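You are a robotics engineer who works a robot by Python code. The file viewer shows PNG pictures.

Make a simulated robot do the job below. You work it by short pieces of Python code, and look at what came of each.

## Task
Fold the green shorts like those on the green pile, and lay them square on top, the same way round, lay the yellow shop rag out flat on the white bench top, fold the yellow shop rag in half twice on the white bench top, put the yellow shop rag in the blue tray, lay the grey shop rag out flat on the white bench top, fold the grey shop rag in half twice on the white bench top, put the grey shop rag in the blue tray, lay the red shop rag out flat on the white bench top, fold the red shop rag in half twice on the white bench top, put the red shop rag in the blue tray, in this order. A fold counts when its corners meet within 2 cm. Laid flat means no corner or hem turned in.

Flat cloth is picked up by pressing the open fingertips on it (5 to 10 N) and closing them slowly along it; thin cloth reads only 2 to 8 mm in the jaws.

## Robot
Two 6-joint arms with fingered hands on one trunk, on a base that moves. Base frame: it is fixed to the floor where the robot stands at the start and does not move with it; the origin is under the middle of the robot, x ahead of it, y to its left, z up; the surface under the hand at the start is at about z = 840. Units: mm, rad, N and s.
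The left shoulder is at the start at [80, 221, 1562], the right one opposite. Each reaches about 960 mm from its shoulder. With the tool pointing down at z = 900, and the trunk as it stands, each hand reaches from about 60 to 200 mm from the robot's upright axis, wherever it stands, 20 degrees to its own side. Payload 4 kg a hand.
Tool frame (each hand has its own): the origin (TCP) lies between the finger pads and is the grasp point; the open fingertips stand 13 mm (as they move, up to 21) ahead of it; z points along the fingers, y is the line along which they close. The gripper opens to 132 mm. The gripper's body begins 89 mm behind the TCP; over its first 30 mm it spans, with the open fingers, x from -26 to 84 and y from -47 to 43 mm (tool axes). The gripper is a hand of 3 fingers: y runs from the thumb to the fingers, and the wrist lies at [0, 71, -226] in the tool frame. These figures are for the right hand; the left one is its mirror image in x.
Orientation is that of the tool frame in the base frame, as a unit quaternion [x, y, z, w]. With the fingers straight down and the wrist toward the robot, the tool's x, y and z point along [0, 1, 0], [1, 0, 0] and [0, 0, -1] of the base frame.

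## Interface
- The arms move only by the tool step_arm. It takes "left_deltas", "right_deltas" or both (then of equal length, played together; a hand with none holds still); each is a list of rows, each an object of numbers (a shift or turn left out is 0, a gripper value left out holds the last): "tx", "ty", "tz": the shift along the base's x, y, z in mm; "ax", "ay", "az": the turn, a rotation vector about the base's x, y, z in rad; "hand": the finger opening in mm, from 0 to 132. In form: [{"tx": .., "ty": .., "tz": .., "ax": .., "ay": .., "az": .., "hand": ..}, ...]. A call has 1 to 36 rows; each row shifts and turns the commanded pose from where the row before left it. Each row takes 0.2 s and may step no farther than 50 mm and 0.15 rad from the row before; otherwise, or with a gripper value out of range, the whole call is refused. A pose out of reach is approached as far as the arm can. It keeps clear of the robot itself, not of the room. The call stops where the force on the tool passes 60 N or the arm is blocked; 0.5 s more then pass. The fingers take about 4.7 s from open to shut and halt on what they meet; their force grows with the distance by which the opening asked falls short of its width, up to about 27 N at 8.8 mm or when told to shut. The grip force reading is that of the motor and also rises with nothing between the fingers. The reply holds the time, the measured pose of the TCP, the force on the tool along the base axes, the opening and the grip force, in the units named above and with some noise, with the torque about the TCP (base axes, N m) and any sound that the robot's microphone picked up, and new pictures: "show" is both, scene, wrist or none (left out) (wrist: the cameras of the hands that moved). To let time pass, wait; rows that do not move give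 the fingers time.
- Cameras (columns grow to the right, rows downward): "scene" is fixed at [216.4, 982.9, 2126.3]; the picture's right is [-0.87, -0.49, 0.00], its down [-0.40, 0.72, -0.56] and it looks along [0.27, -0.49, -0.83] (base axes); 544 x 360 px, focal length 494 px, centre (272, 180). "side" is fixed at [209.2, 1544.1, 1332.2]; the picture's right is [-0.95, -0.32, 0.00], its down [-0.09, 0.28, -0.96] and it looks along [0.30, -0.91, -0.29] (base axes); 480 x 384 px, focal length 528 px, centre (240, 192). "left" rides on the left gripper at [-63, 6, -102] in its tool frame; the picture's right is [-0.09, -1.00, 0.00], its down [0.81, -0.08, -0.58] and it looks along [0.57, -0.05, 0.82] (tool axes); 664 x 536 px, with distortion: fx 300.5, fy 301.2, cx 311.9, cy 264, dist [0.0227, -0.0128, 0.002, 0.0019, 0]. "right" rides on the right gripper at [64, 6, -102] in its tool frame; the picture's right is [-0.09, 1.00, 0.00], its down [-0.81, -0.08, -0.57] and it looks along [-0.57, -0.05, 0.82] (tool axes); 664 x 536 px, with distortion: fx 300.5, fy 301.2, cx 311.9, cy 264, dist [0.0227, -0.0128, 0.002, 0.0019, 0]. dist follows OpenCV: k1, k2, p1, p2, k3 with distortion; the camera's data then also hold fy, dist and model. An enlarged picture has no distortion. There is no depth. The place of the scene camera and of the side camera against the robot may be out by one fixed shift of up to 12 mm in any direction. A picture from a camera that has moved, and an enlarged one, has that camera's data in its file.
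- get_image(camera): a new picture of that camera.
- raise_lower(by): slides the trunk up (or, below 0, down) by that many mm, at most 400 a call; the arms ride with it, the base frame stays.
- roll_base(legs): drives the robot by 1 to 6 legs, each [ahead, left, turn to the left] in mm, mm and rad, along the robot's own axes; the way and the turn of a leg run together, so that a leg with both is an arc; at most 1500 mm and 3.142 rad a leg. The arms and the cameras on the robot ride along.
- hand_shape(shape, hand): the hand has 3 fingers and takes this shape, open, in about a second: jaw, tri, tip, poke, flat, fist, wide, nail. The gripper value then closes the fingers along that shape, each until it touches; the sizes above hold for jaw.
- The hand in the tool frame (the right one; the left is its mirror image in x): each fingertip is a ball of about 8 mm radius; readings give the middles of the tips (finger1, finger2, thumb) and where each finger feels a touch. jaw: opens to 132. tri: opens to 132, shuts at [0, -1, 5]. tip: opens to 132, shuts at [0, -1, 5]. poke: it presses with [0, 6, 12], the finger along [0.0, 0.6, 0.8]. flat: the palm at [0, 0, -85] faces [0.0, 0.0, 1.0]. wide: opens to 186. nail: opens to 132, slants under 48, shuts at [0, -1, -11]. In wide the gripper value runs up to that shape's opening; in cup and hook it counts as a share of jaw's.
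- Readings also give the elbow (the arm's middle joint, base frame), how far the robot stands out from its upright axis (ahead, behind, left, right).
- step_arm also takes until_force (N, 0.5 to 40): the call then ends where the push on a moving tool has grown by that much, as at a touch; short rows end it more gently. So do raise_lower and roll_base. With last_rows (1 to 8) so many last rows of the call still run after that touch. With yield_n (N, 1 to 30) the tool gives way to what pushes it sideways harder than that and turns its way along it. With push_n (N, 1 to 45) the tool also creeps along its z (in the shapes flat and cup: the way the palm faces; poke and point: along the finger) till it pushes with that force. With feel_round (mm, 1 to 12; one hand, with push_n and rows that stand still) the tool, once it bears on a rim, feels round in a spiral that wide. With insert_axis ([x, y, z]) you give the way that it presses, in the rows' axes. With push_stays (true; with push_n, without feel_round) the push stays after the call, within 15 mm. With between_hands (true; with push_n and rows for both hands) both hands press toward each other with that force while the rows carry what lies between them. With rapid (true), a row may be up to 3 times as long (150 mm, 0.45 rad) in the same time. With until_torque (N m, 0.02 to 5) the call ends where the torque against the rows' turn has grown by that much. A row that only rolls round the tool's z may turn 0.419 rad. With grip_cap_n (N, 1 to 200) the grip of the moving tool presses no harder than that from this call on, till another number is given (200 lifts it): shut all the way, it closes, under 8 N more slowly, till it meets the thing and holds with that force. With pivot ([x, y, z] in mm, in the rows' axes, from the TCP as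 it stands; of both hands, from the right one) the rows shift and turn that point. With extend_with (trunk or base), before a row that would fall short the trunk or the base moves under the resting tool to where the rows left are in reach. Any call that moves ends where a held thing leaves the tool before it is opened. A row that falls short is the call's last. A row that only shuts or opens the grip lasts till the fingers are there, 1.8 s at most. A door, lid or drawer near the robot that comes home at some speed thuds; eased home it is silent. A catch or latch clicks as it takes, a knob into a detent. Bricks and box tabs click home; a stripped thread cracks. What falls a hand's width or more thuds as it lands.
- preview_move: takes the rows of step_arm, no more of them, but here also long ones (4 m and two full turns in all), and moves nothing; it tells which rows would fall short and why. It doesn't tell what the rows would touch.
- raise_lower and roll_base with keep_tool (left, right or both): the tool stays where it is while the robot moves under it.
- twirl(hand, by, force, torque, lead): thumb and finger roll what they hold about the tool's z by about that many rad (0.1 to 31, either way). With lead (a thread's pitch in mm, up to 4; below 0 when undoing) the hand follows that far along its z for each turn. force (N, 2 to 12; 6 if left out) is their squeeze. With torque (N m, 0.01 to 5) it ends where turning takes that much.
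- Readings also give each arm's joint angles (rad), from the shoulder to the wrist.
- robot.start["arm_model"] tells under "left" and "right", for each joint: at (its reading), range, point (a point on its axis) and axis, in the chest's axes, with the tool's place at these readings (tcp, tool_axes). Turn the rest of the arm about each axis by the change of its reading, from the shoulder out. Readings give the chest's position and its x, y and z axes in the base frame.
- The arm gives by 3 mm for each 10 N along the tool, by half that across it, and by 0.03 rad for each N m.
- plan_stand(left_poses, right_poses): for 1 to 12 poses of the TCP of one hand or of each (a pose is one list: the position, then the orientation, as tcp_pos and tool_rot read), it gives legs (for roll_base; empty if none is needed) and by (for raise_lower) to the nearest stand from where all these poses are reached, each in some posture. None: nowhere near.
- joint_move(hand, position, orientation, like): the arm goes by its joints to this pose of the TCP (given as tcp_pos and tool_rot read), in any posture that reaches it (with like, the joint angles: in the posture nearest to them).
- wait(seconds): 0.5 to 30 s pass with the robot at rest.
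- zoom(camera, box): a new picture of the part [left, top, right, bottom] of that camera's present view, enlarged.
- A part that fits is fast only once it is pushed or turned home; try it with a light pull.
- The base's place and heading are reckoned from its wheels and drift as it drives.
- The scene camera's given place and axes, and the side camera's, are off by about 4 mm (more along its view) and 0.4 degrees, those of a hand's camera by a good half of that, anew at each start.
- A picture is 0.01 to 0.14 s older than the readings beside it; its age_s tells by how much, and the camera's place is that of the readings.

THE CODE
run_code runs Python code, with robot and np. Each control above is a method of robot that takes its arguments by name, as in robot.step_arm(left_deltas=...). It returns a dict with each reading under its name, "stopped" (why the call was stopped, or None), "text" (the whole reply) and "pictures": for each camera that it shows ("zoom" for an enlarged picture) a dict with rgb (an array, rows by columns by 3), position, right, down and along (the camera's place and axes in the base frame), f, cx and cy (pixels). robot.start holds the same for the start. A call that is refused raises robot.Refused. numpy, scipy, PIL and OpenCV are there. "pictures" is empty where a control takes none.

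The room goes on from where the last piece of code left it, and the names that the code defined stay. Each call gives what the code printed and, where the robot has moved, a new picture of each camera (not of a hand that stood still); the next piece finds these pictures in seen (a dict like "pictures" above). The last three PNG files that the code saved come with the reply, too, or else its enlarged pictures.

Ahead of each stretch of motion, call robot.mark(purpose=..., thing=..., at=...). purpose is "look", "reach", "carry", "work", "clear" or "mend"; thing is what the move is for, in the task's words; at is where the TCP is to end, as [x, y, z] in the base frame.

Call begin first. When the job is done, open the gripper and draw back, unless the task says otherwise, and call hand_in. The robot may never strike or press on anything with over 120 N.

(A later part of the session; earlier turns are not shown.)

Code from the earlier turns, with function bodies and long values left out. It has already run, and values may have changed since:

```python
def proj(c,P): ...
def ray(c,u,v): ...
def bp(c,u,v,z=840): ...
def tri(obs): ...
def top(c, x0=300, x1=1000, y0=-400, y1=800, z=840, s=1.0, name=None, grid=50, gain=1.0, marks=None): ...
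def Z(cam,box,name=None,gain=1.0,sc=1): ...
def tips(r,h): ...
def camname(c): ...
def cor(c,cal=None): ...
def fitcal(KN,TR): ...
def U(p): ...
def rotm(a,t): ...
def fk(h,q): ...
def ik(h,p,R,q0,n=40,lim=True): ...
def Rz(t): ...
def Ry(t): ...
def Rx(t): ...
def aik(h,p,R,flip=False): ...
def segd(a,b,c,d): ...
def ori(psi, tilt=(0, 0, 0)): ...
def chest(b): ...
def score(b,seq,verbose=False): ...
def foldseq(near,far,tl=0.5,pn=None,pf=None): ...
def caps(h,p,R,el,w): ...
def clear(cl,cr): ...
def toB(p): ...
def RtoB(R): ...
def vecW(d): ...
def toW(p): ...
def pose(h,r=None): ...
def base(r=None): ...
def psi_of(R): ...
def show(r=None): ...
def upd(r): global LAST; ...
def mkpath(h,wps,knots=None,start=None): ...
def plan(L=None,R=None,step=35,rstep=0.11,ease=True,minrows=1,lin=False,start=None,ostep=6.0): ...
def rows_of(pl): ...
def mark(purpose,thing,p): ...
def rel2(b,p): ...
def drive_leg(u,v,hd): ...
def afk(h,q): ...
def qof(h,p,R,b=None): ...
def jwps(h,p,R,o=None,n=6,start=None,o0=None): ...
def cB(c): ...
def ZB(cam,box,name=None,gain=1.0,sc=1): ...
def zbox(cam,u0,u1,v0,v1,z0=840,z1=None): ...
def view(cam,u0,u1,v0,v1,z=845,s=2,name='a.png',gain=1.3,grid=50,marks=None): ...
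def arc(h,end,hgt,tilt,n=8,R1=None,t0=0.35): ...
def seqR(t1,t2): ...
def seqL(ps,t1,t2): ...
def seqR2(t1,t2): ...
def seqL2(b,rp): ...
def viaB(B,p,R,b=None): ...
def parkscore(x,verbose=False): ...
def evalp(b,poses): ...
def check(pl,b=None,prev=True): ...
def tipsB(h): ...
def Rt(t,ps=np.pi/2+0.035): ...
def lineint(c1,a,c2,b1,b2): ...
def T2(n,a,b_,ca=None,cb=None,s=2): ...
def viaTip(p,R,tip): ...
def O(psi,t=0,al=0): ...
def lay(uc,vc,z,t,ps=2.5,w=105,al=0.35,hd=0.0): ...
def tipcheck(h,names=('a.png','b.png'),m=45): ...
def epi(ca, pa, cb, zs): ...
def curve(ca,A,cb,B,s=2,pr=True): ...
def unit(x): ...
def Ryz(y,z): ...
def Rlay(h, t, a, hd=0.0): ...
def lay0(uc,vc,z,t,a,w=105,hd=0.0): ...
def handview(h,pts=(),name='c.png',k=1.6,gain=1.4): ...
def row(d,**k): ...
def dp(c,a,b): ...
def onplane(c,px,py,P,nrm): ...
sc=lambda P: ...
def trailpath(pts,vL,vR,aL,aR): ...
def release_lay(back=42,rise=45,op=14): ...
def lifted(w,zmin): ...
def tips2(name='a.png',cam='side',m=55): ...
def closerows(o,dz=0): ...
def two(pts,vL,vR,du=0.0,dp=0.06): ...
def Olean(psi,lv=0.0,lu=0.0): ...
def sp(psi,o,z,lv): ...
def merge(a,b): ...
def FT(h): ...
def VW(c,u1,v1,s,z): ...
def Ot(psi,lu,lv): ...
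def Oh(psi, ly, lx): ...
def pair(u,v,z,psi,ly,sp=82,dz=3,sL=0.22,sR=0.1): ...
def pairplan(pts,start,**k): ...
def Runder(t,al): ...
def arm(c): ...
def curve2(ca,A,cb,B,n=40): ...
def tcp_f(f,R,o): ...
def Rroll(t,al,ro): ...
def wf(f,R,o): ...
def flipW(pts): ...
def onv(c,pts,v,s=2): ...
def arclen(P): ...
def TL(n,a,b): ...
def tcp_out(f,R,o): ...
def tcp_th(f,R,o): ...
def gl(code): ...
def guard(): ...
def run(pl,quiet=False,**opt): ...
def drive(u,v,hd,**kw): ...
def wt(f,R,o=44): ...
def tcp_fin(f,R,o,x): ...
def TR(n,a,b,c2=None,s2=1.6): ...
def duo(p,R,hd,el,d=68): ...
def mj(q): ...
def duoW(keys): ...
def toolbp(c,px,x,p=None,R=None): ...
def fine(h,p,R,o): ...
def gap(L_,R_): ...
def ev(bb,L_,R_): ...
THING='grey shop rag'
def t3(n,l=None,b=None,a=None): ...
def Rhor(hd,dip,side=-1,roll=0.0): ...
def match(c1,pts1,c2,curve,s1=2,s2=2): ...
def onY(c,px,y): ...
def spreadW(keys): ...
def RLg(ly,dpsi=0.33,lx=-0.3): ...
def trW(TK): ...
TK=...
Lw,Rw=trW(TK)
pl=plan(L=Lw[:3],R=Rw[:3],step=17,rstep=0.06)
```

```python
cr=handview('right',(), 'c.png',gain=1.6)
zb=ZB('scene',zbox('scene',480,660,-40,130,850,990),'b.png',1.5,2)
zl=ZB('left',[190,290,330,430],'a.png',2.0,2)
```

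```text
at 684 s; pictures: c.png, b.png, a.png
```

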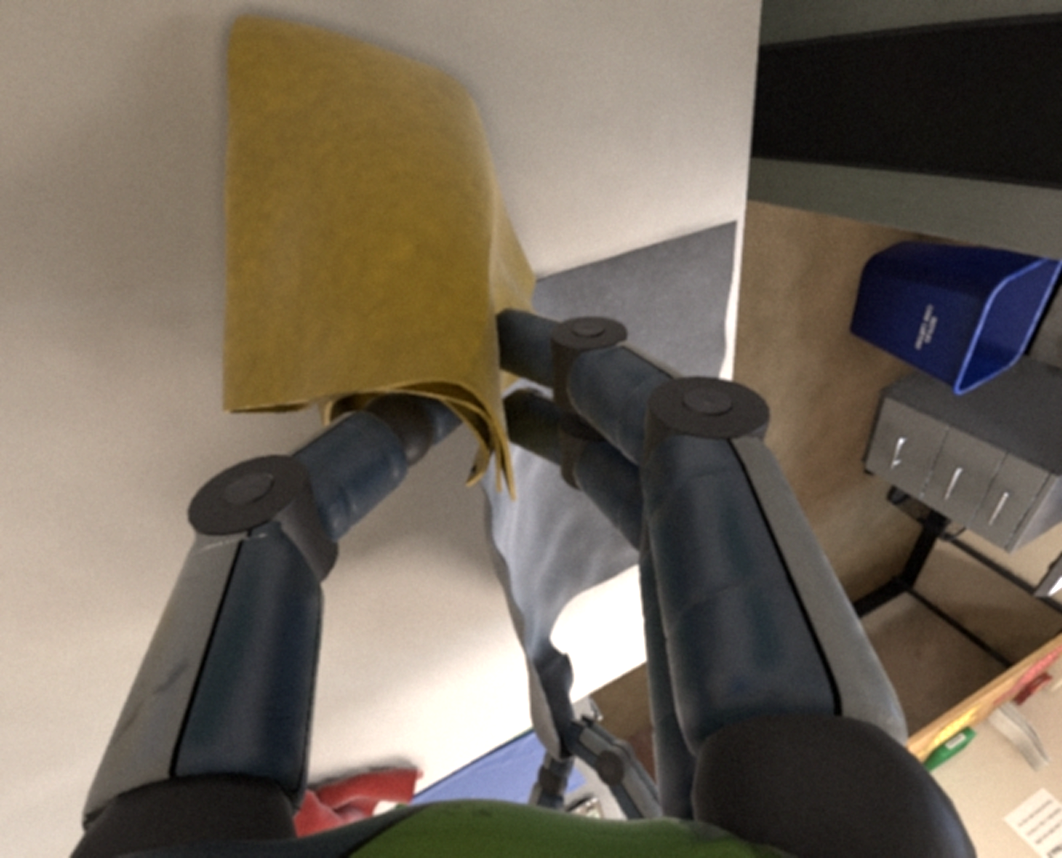

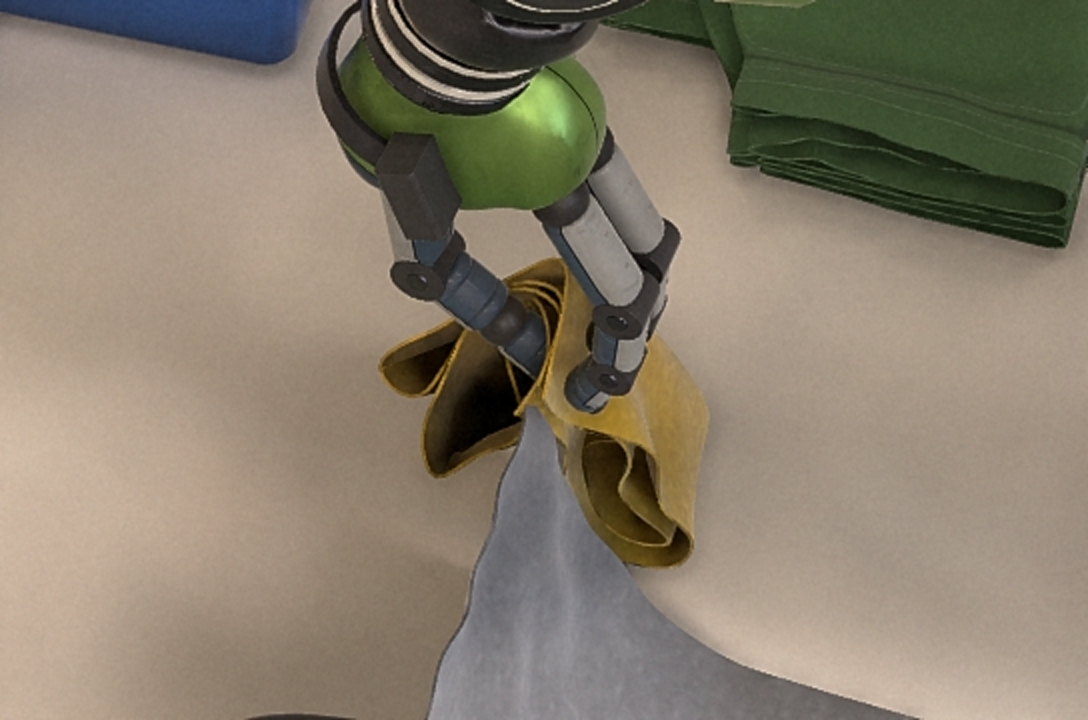

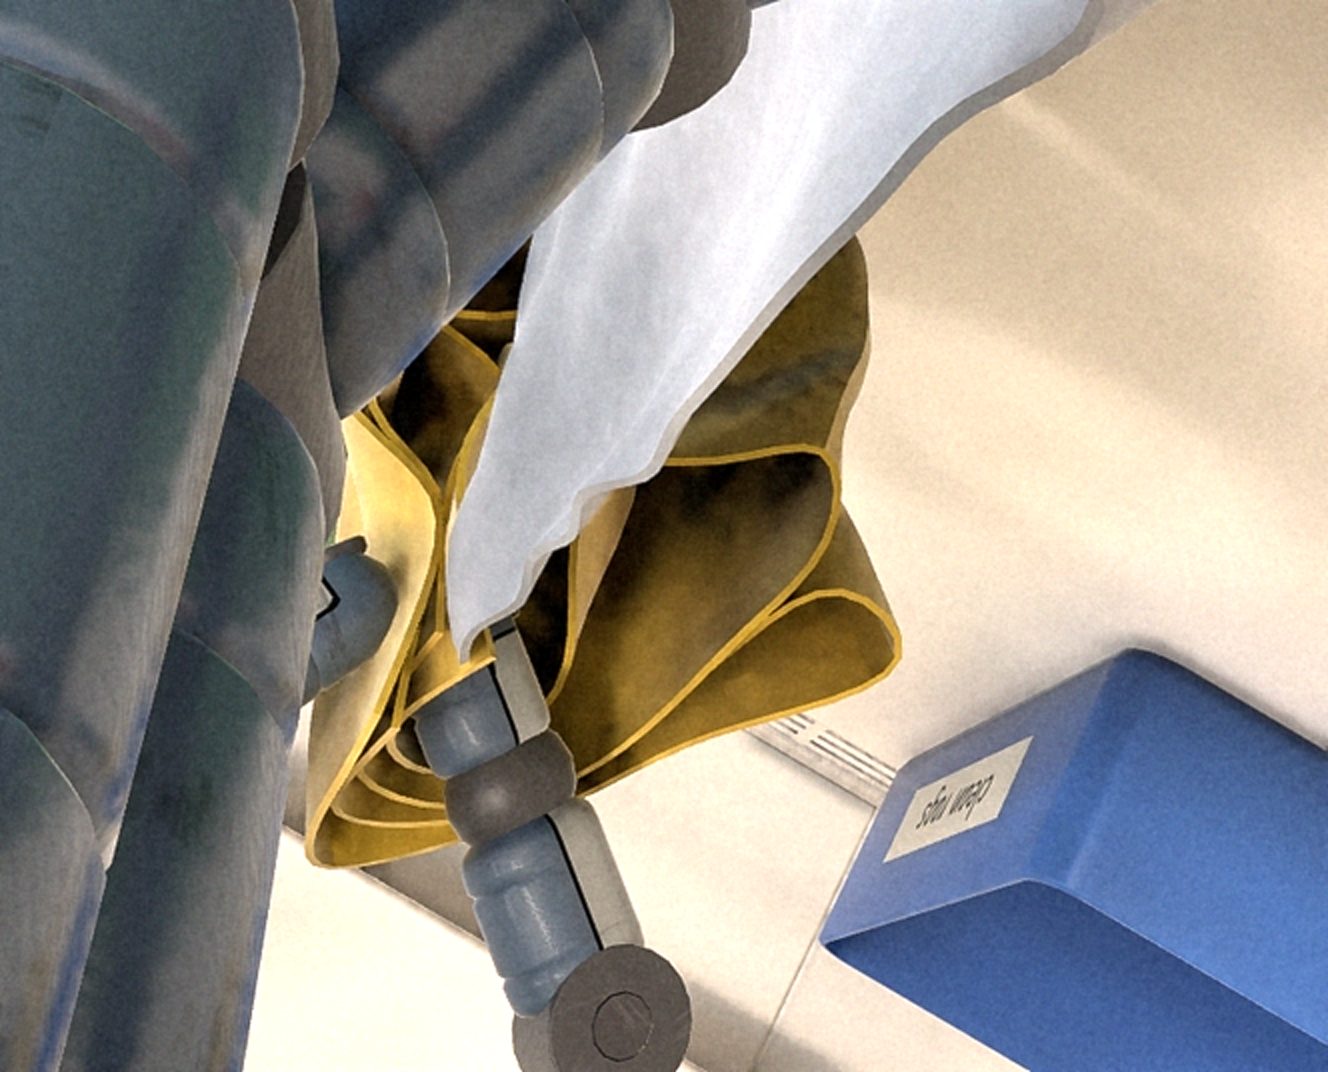

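```python
TK=[((598,341,926),0.44,(590,76,936),0.44),((640,346,891),0.5,(632,81,901),0.5)]
Lw,Rw=trW(TK)
pl=plan(L=Lw,R=Rw,step=13,rstep=0.06)
if check(pl):
    run(pl)
    cr=handview('right',(), 'c.png',gain=1.6)
    zb=ZB('scene',zbox('scene',500,740,-90,150,840,930),'b.png',1.5,2)
    zl=ZB('left',[190,270,360,430],'a.png',2.0,2)
```

```text
rows 10 margin(row,joint) {'left': (0.1, 10, 5), 'right': (0.28, 10, 5)} clear (213, 1)
every row is in reach
t 686.4 stopped None base [  61.23  144.84    0.   1535.2 ]
left [640.1 346.2 890.3] psi -2.89 z [-0.35 -0.42 -0.83] F [ 0.4 -0.6  0.4] open 0.0 grip 8.5 q [ 0.12  0.44  0.96  0.24 -1.14 -2.9 ]
right [631.4  81.1 900.5] psi 3.0 z [-0.48  0.07 -0.87] F [-0.  -0.5 -0.6] open 0.0 grip 9.1 q [-0.27  0.56  0.82 -0.08 -1.2  -2.71]
  | left joints allow a turn about the tool's z of: [0.0, -1.047]
  | right joints allow a turn about the tool's z of: [0.698, -0.175]
  | stops so far: 2, the hardest at 65 N
at 686 s; pictures: scene, right, left, side, c.png, b.png, a.png
```

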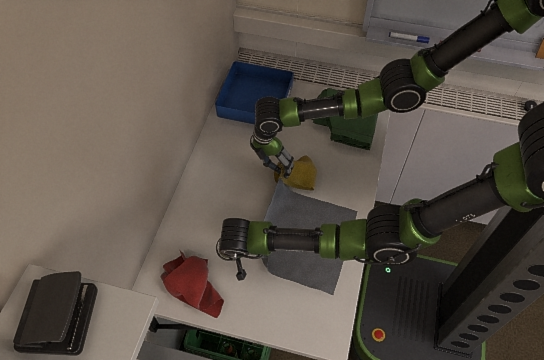

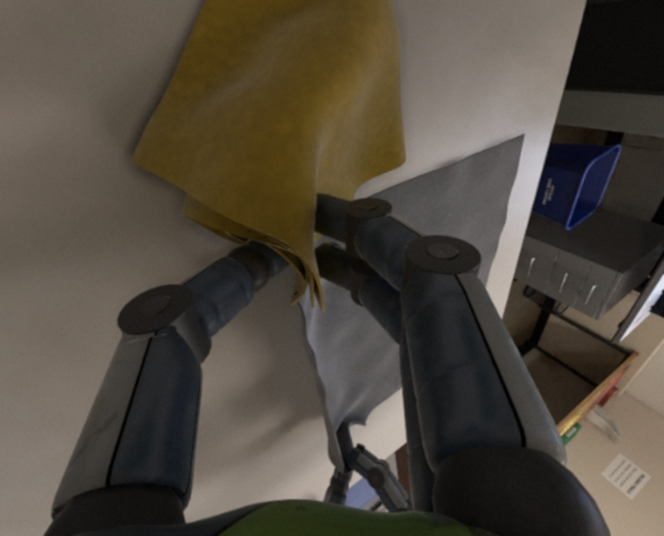

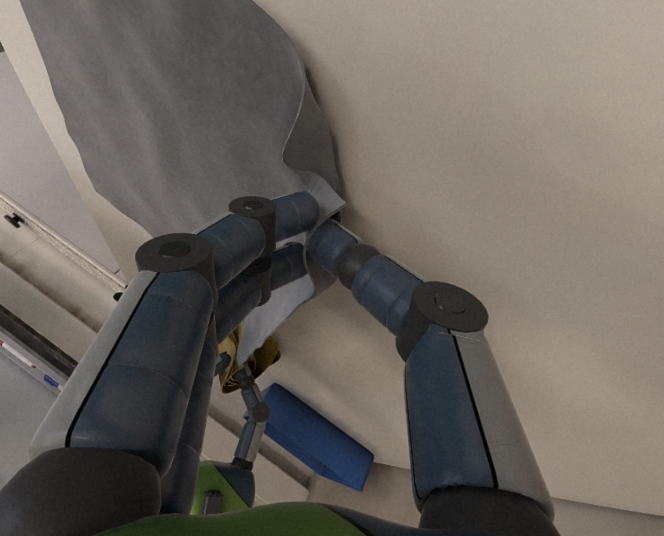

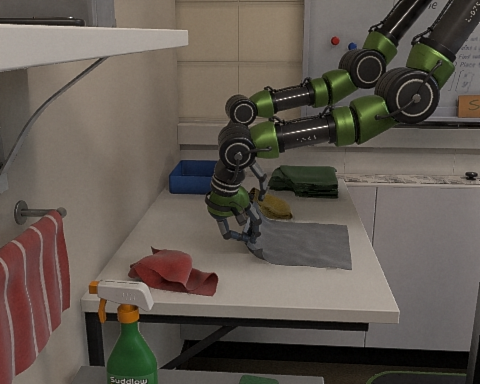

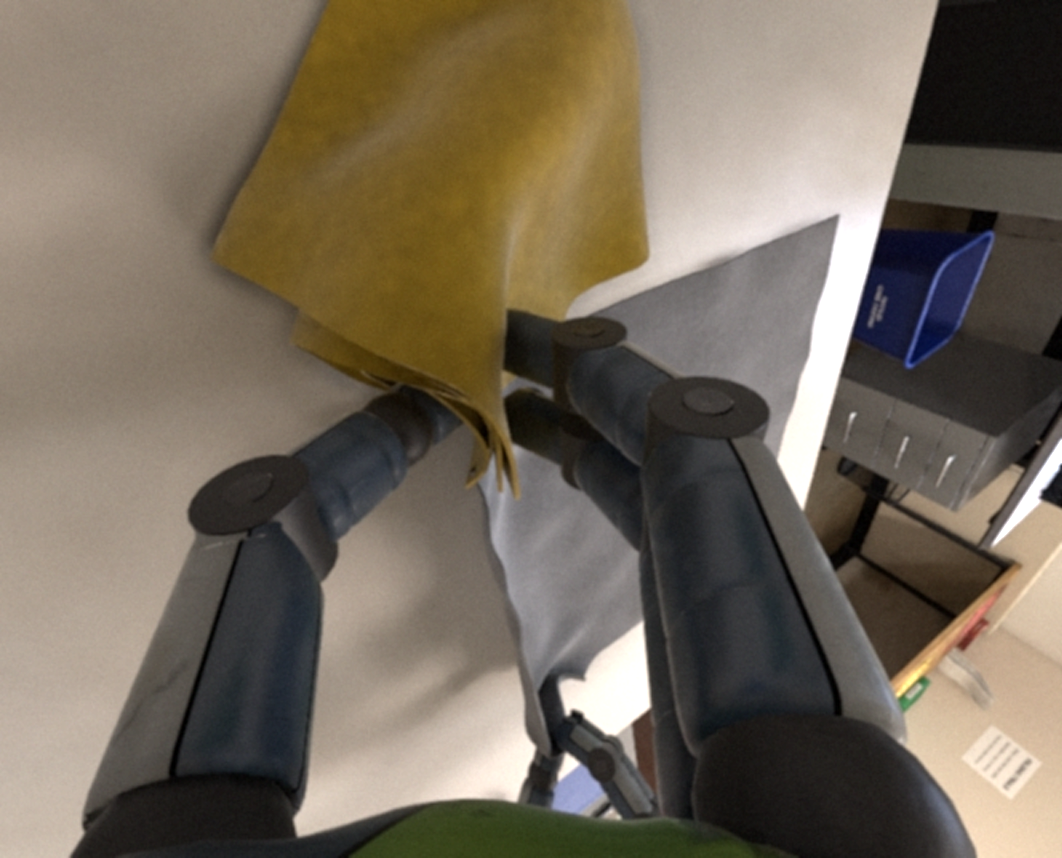

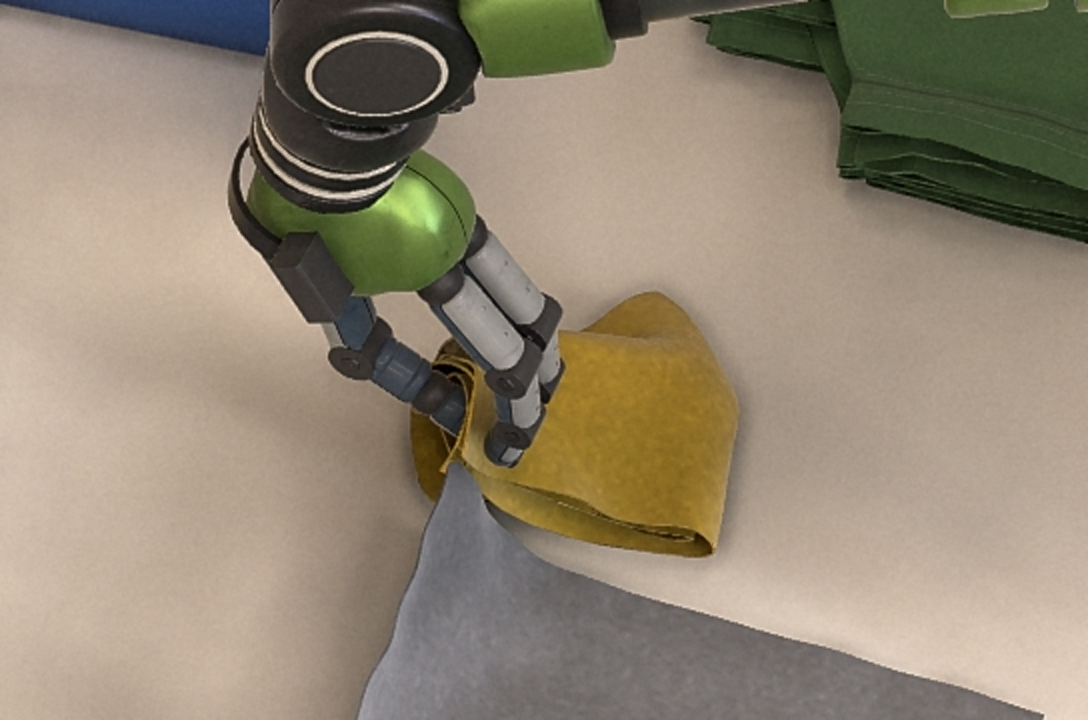

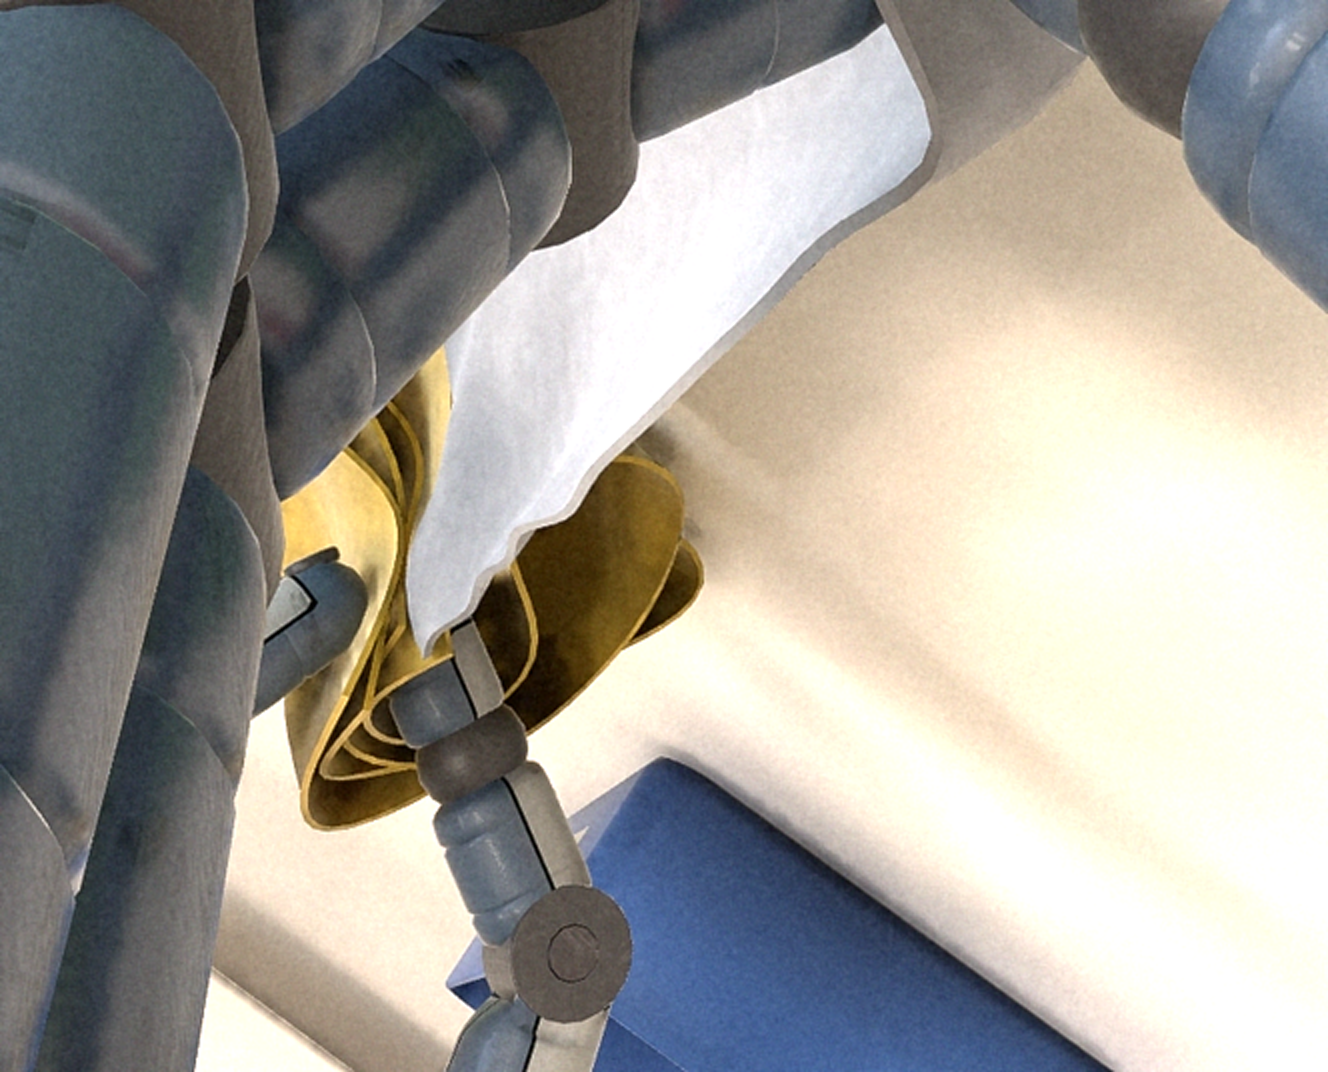

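```python
TK=[((644,361,875),0.53,(634,96,885),0.53),((646,376,861),0.56,(634,111,866),0.58)]
Lw,Rw=trW(TK)
Lw=[(a,RLg(k[1],0.42),None) for (a,_,_),k in zip(Lw,TK)]
pl=plan(L=Lw,R=Rw,step=9,rstep=0.05)
if check(pl):
    run(pl)
    cr=handview('right',(), 'c.png',gain=1.6)
    zb=ZB('scene',zbox('scene',380,760,-70,420,840,880),'b.png',1.5,2)
    cl=handview('left',(), 'a.png',gain=1.6)
```

```text
rows 8 margin(row,joint) {'left': (0.07, 8, 5), 'right': (-0.16, 8, 2)} clear (214, 0)
right hand would fall short: row 6, 7 (row 6: the arm is stretched; short by 6.0 mm and 0.017 rad; the last pose is in reach with the trunk moved by -150.0 mm; with extend_with the robot looks for a place from which the rows are in reach)
at 686 s; pictures: scene, side
```

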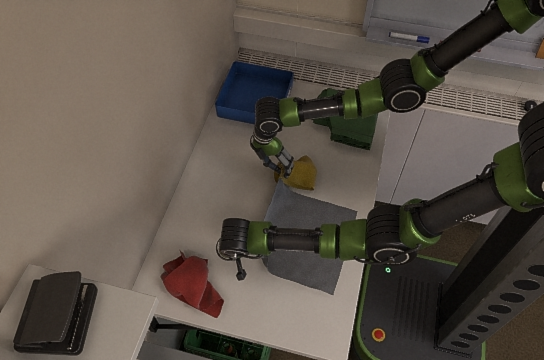

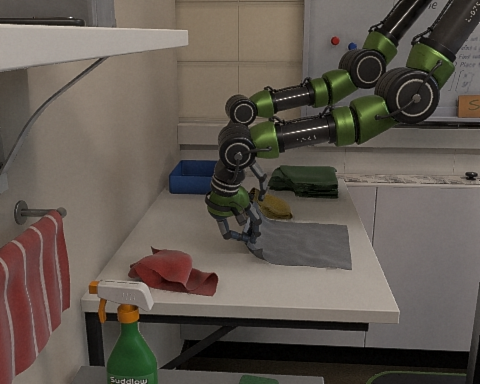

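```python
mark('carry',THING,Rw[-1][0])
upd(robot.raise_lower(by=-60,keep_tool='both'));show()
pl=plan(L=Lw,R=Rw,step=9,rstep=0.05)
if check(pl):
    run(pl)
    cr=handview('right',(), 'c.png',gain=1.6)
    zb=ZB('scene',zbox('scene',380,760,-70,420,840,880),'b.png',1.5,2)
    cl=handview('left',(), 'a.png',gain=1.6)
```

```text
t 687.9 stopped None base [  61.01  144.79    0.   1475.4 ]
left [640.4 346.8 890.5] psi -2.89 z [-0.35 -0.42 -0.83] F [ 0.5 -0.3  0.5] open 0.0 grip 8.2 q [ 0.12  0.4   1.2   0.22 -1.33 -2.85]
right [632.   81.6 901. ] psi 3.0 z [-0.48  0.07 -0.88] F [-0.3 -0.7  0. ] open 0.0 grip 9.1 q [-0.27  0.51  1.08 -0.08 -1.4  -2.72]
  | stops so far: 2, the hardest at 65 N
rows 8 margin(row,joint) {'left': (0.14, 8, 5), 'right': (0.18, 8, 5)} clear (214, 0)
every row is in reach
t 689.9 stopped None base [  61.06  144.98    0.   1475.5 ]
left [646.3 376.  861.5] psi -2.83 z [-0.36 -0.47 -0.8 ] F [0.2 0.  1.4] open 0.0 grip 7.9 q [ 0.18  0.48  0.98  0.25 -1.25 -2.86]
right [634.1 111.  865.8] psi 3.0 z [-0.54  0.08 -0.84] F [-0.4 -0.8 -0.1] open 0.0 grip 8.8 q [-0.31  0.66  0.71 -0.05 -1.26 -2.68]
  | left joints allow a turn about the tool's z of: [0.0, -1.047]
  | right joints allow a turn about the tool's z of: [0.349, -0.175]
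  | stops so far: 2, the hardest at 65 N
at 690 s; pictures: scene, right, left, side, c.png, b.png, a.png
```

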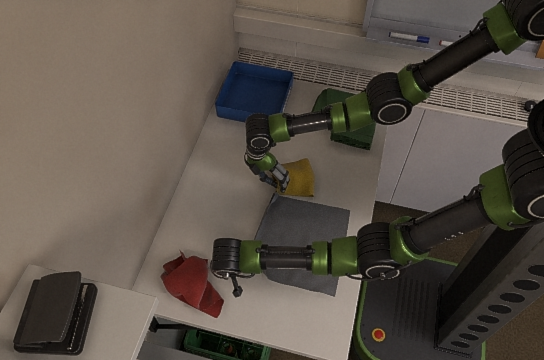

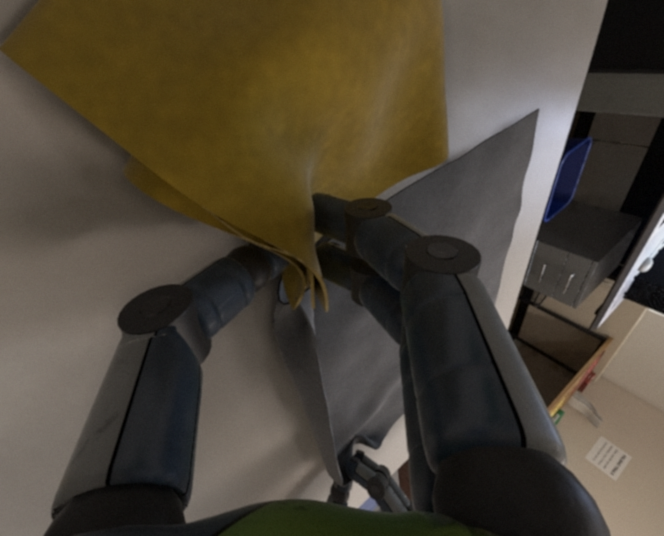

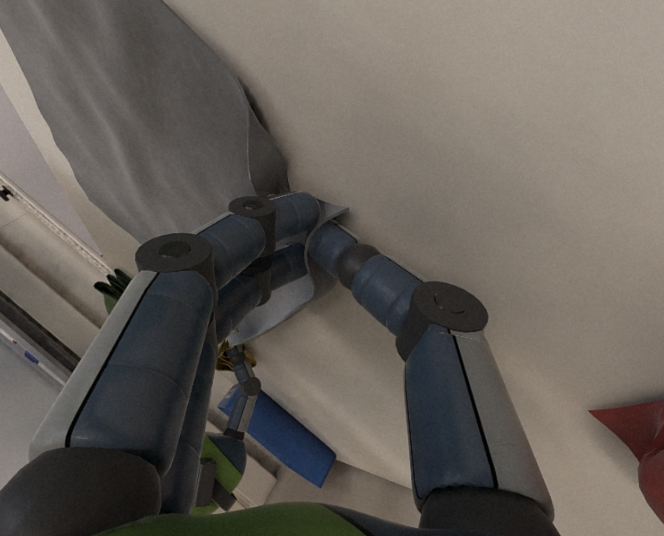

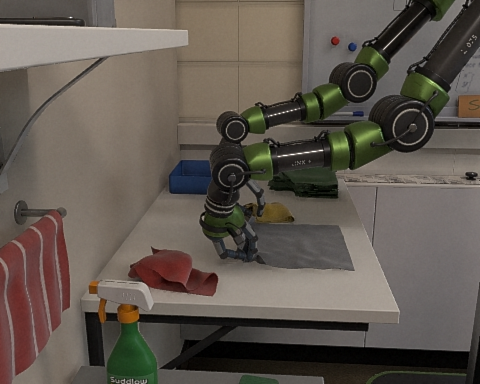

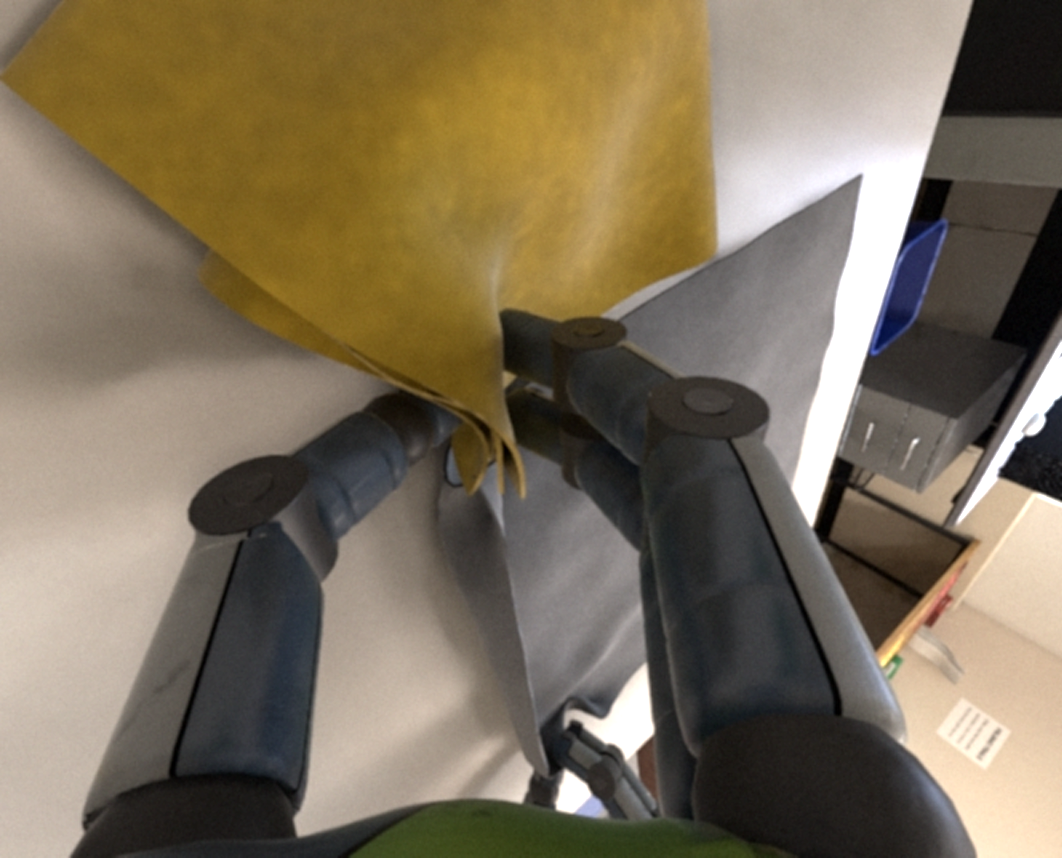

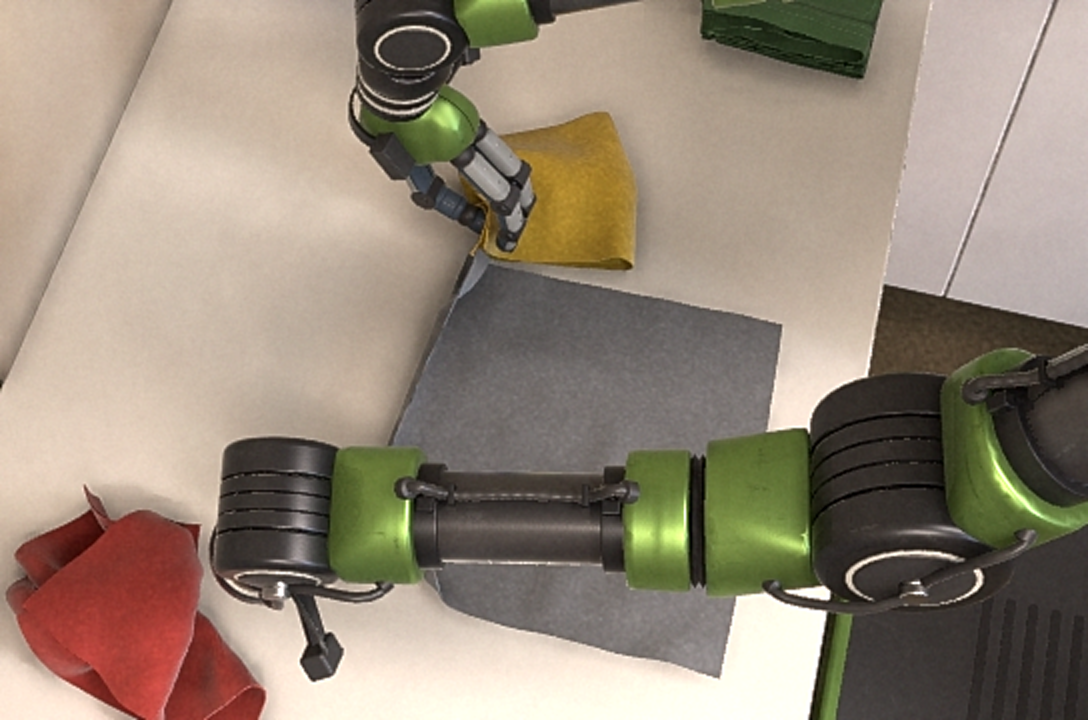

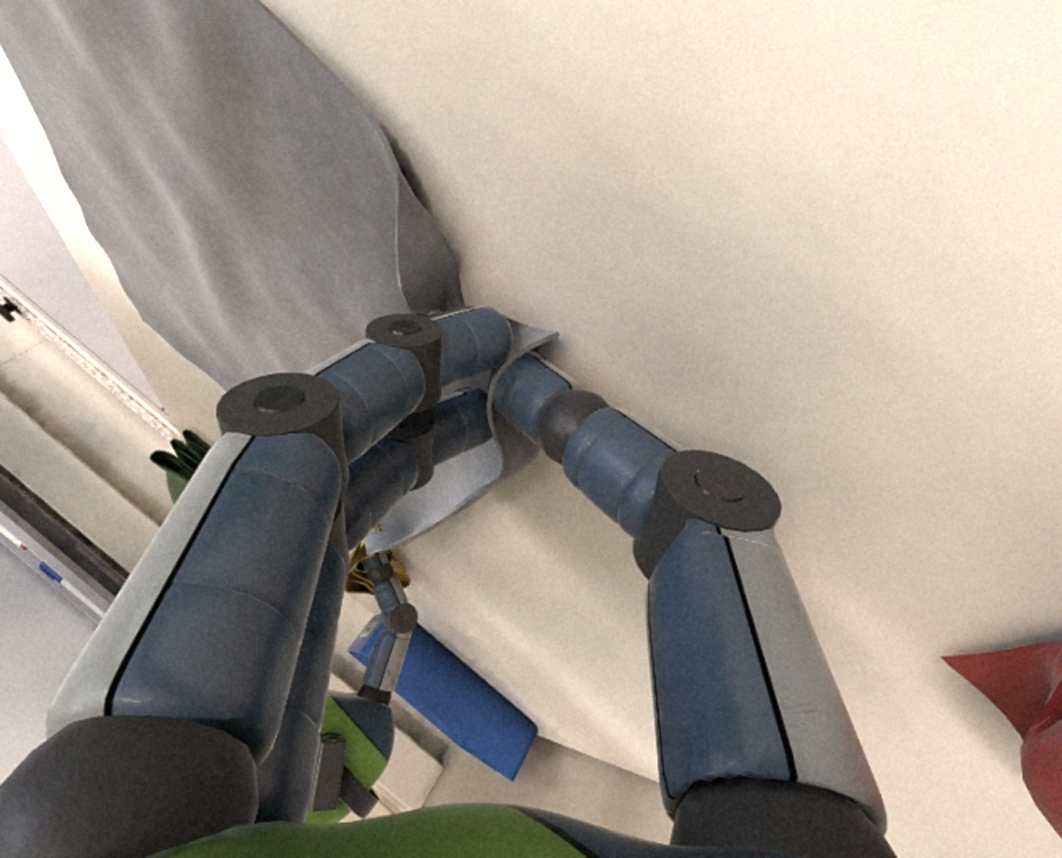

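```python
B_=arm(zb)
print('near right',bp(B_,781/2,325/2,842).round(),'near left',bp(B_,720/2,677/2,842).round(),'far hem foot',bp(B_,458/2,298/2,842).round(),bp(B_,440/2,603/2,842).round())
print(bp(cr,862/1.6,175/1.6,842).round(),bp(cr,437/1.6,520/1.6,843).round(),bp(cr,475/1.6,660/1.6,843).round())
za=ZB('side',zbox('side',560,720,330,400,835,900),'a.png',1.5,2)
zl=ZB('left',[200,90,400,350],'b.png',1.6,2)
```

```text
near right [417. 130. 842.] near left [411. 405. 842.] far hem foot [651. 167. 842.] [603. 400. 842.]
[427. 125. 842.] [658. 161. 843.] [668. 249. 843.]
at 690 s; pictures: a.png, b.png
```

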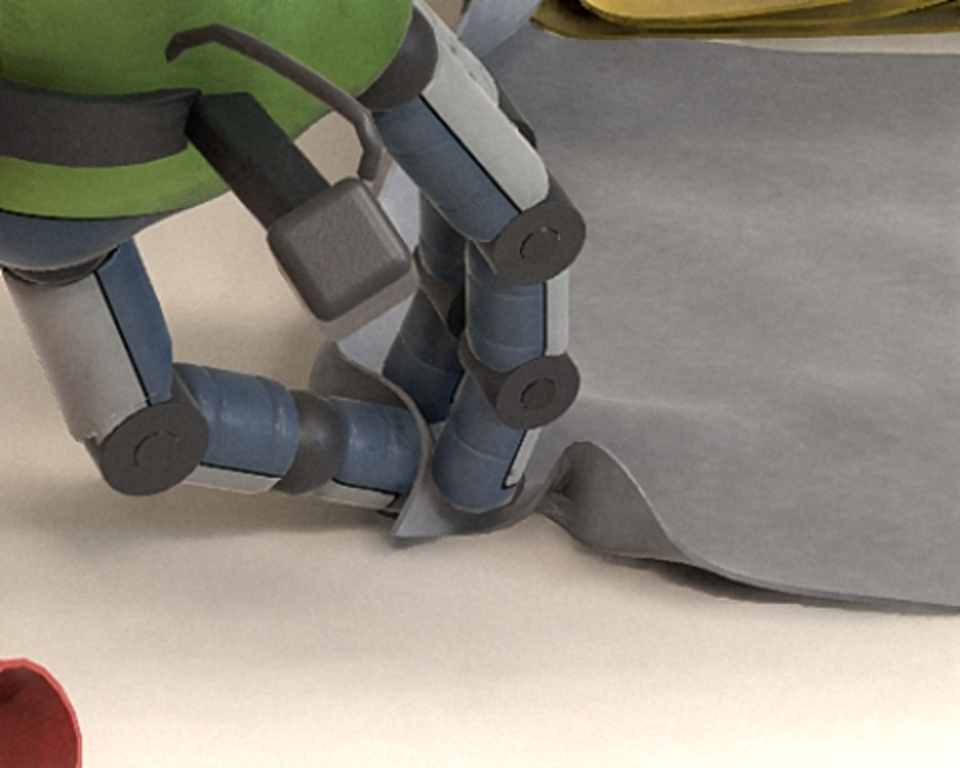

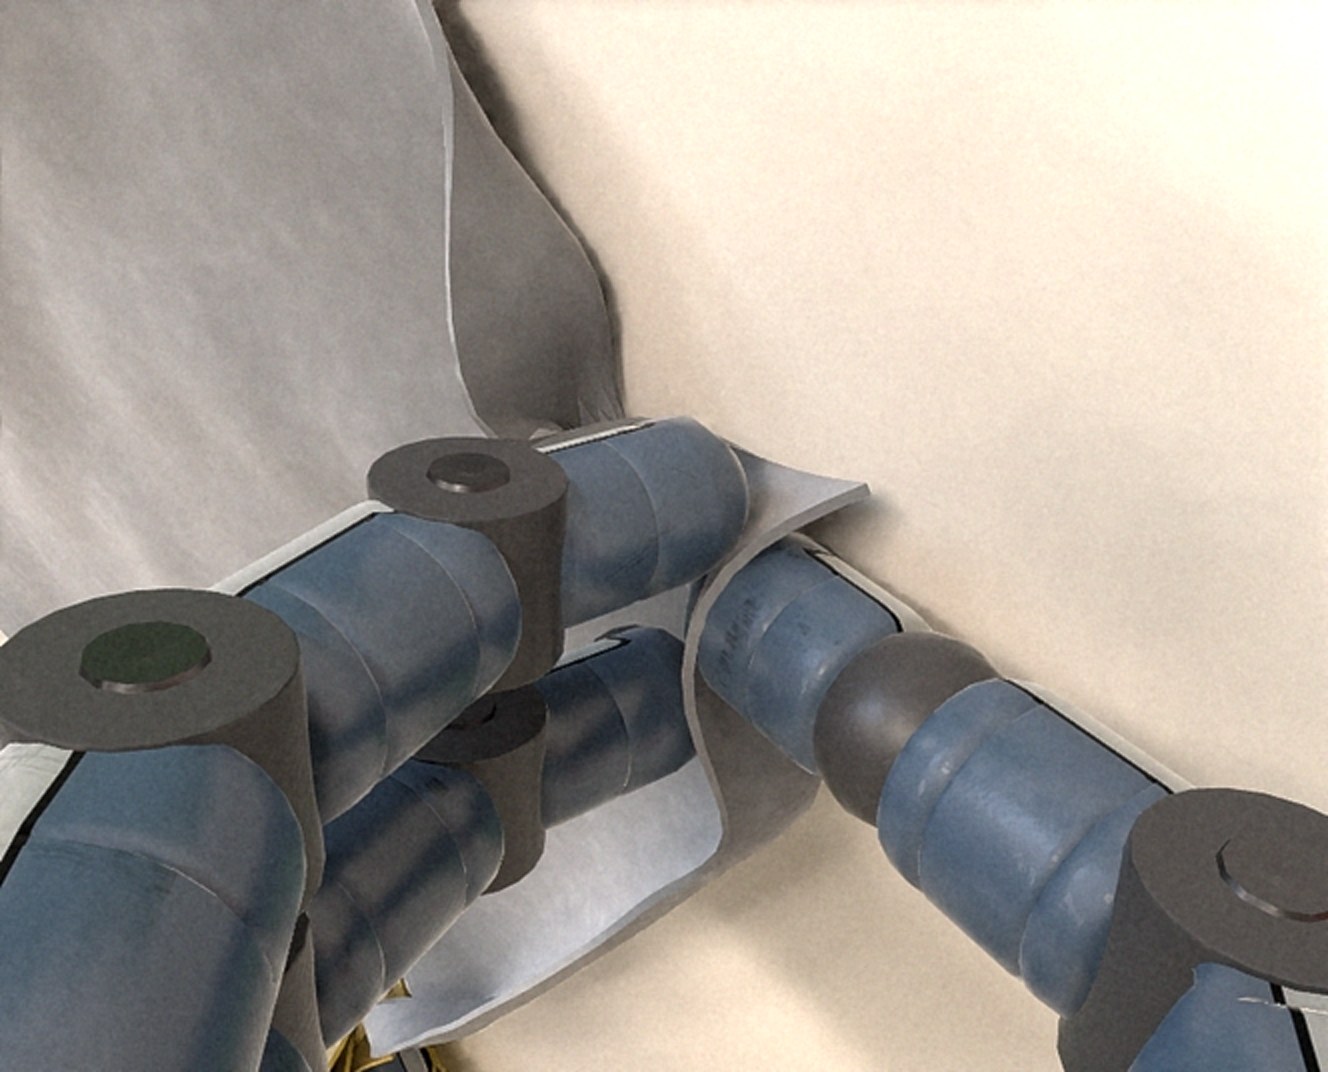

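```python
print('red tip',bp(cl,945/1.6,657/1.6,845).round(),bp(cl,1030/1.6,780/1.6,850).round())
mark('work',THING,(684,382,865))
pL,RL_=pose('left');pR,RR_=pose('right')
pl=plan(L=[(pL+[0,3,6],RL_,None)],R=[(pR+[7,0,0],RR_,None)],step=5,ease=False)
if check(pl):
    run(pl,quiet=True)
    b=base();drive(b[0]+42,b[1],b[2])
    za=ZB('side',zbox('side',590,760,330,400,835,900),'a.png',1.5,2)
    zb=ZB('scene',zbox('scene',400,780,-70,420,840,880),'b.png',1.5,2)
    cr=handview('right',(), 'c.png',gain=1.6)
```

```text
red tip [768. 391. 845.] [809. 383. 850.]
rows 2 margin(row,joint) {'left': (0.14, 2, 5), 'right': (0.12, 2, 5)} clear (215, 0)
every row is in reach
t 692.6 stopped None base [ 103.39  145.35    0.   1475.5 ]
left [687.8 379.3 867.4] psi -2.82 z [-0.36 -0.47 -0.8 ] F [0.1 0.4 0.7] open 0.0 grip 7.8 q [ 0.19  0.47  1.01  0.25 -1.27 -2.86]
right [683.3 111.1 866. ] psi 3.0 z [-0.54  0.08 -0.84] F [-0.5 -0.8 -0.7] open 0.0 grip 9.1 q [-0.3   0.69  0.65 -0.05 -1.23 -2.68]
  | stops so far: 2, the hardest at 65 N
at 693 s; pictures: scene, right, left, side, a.png, b.png, c.png
```

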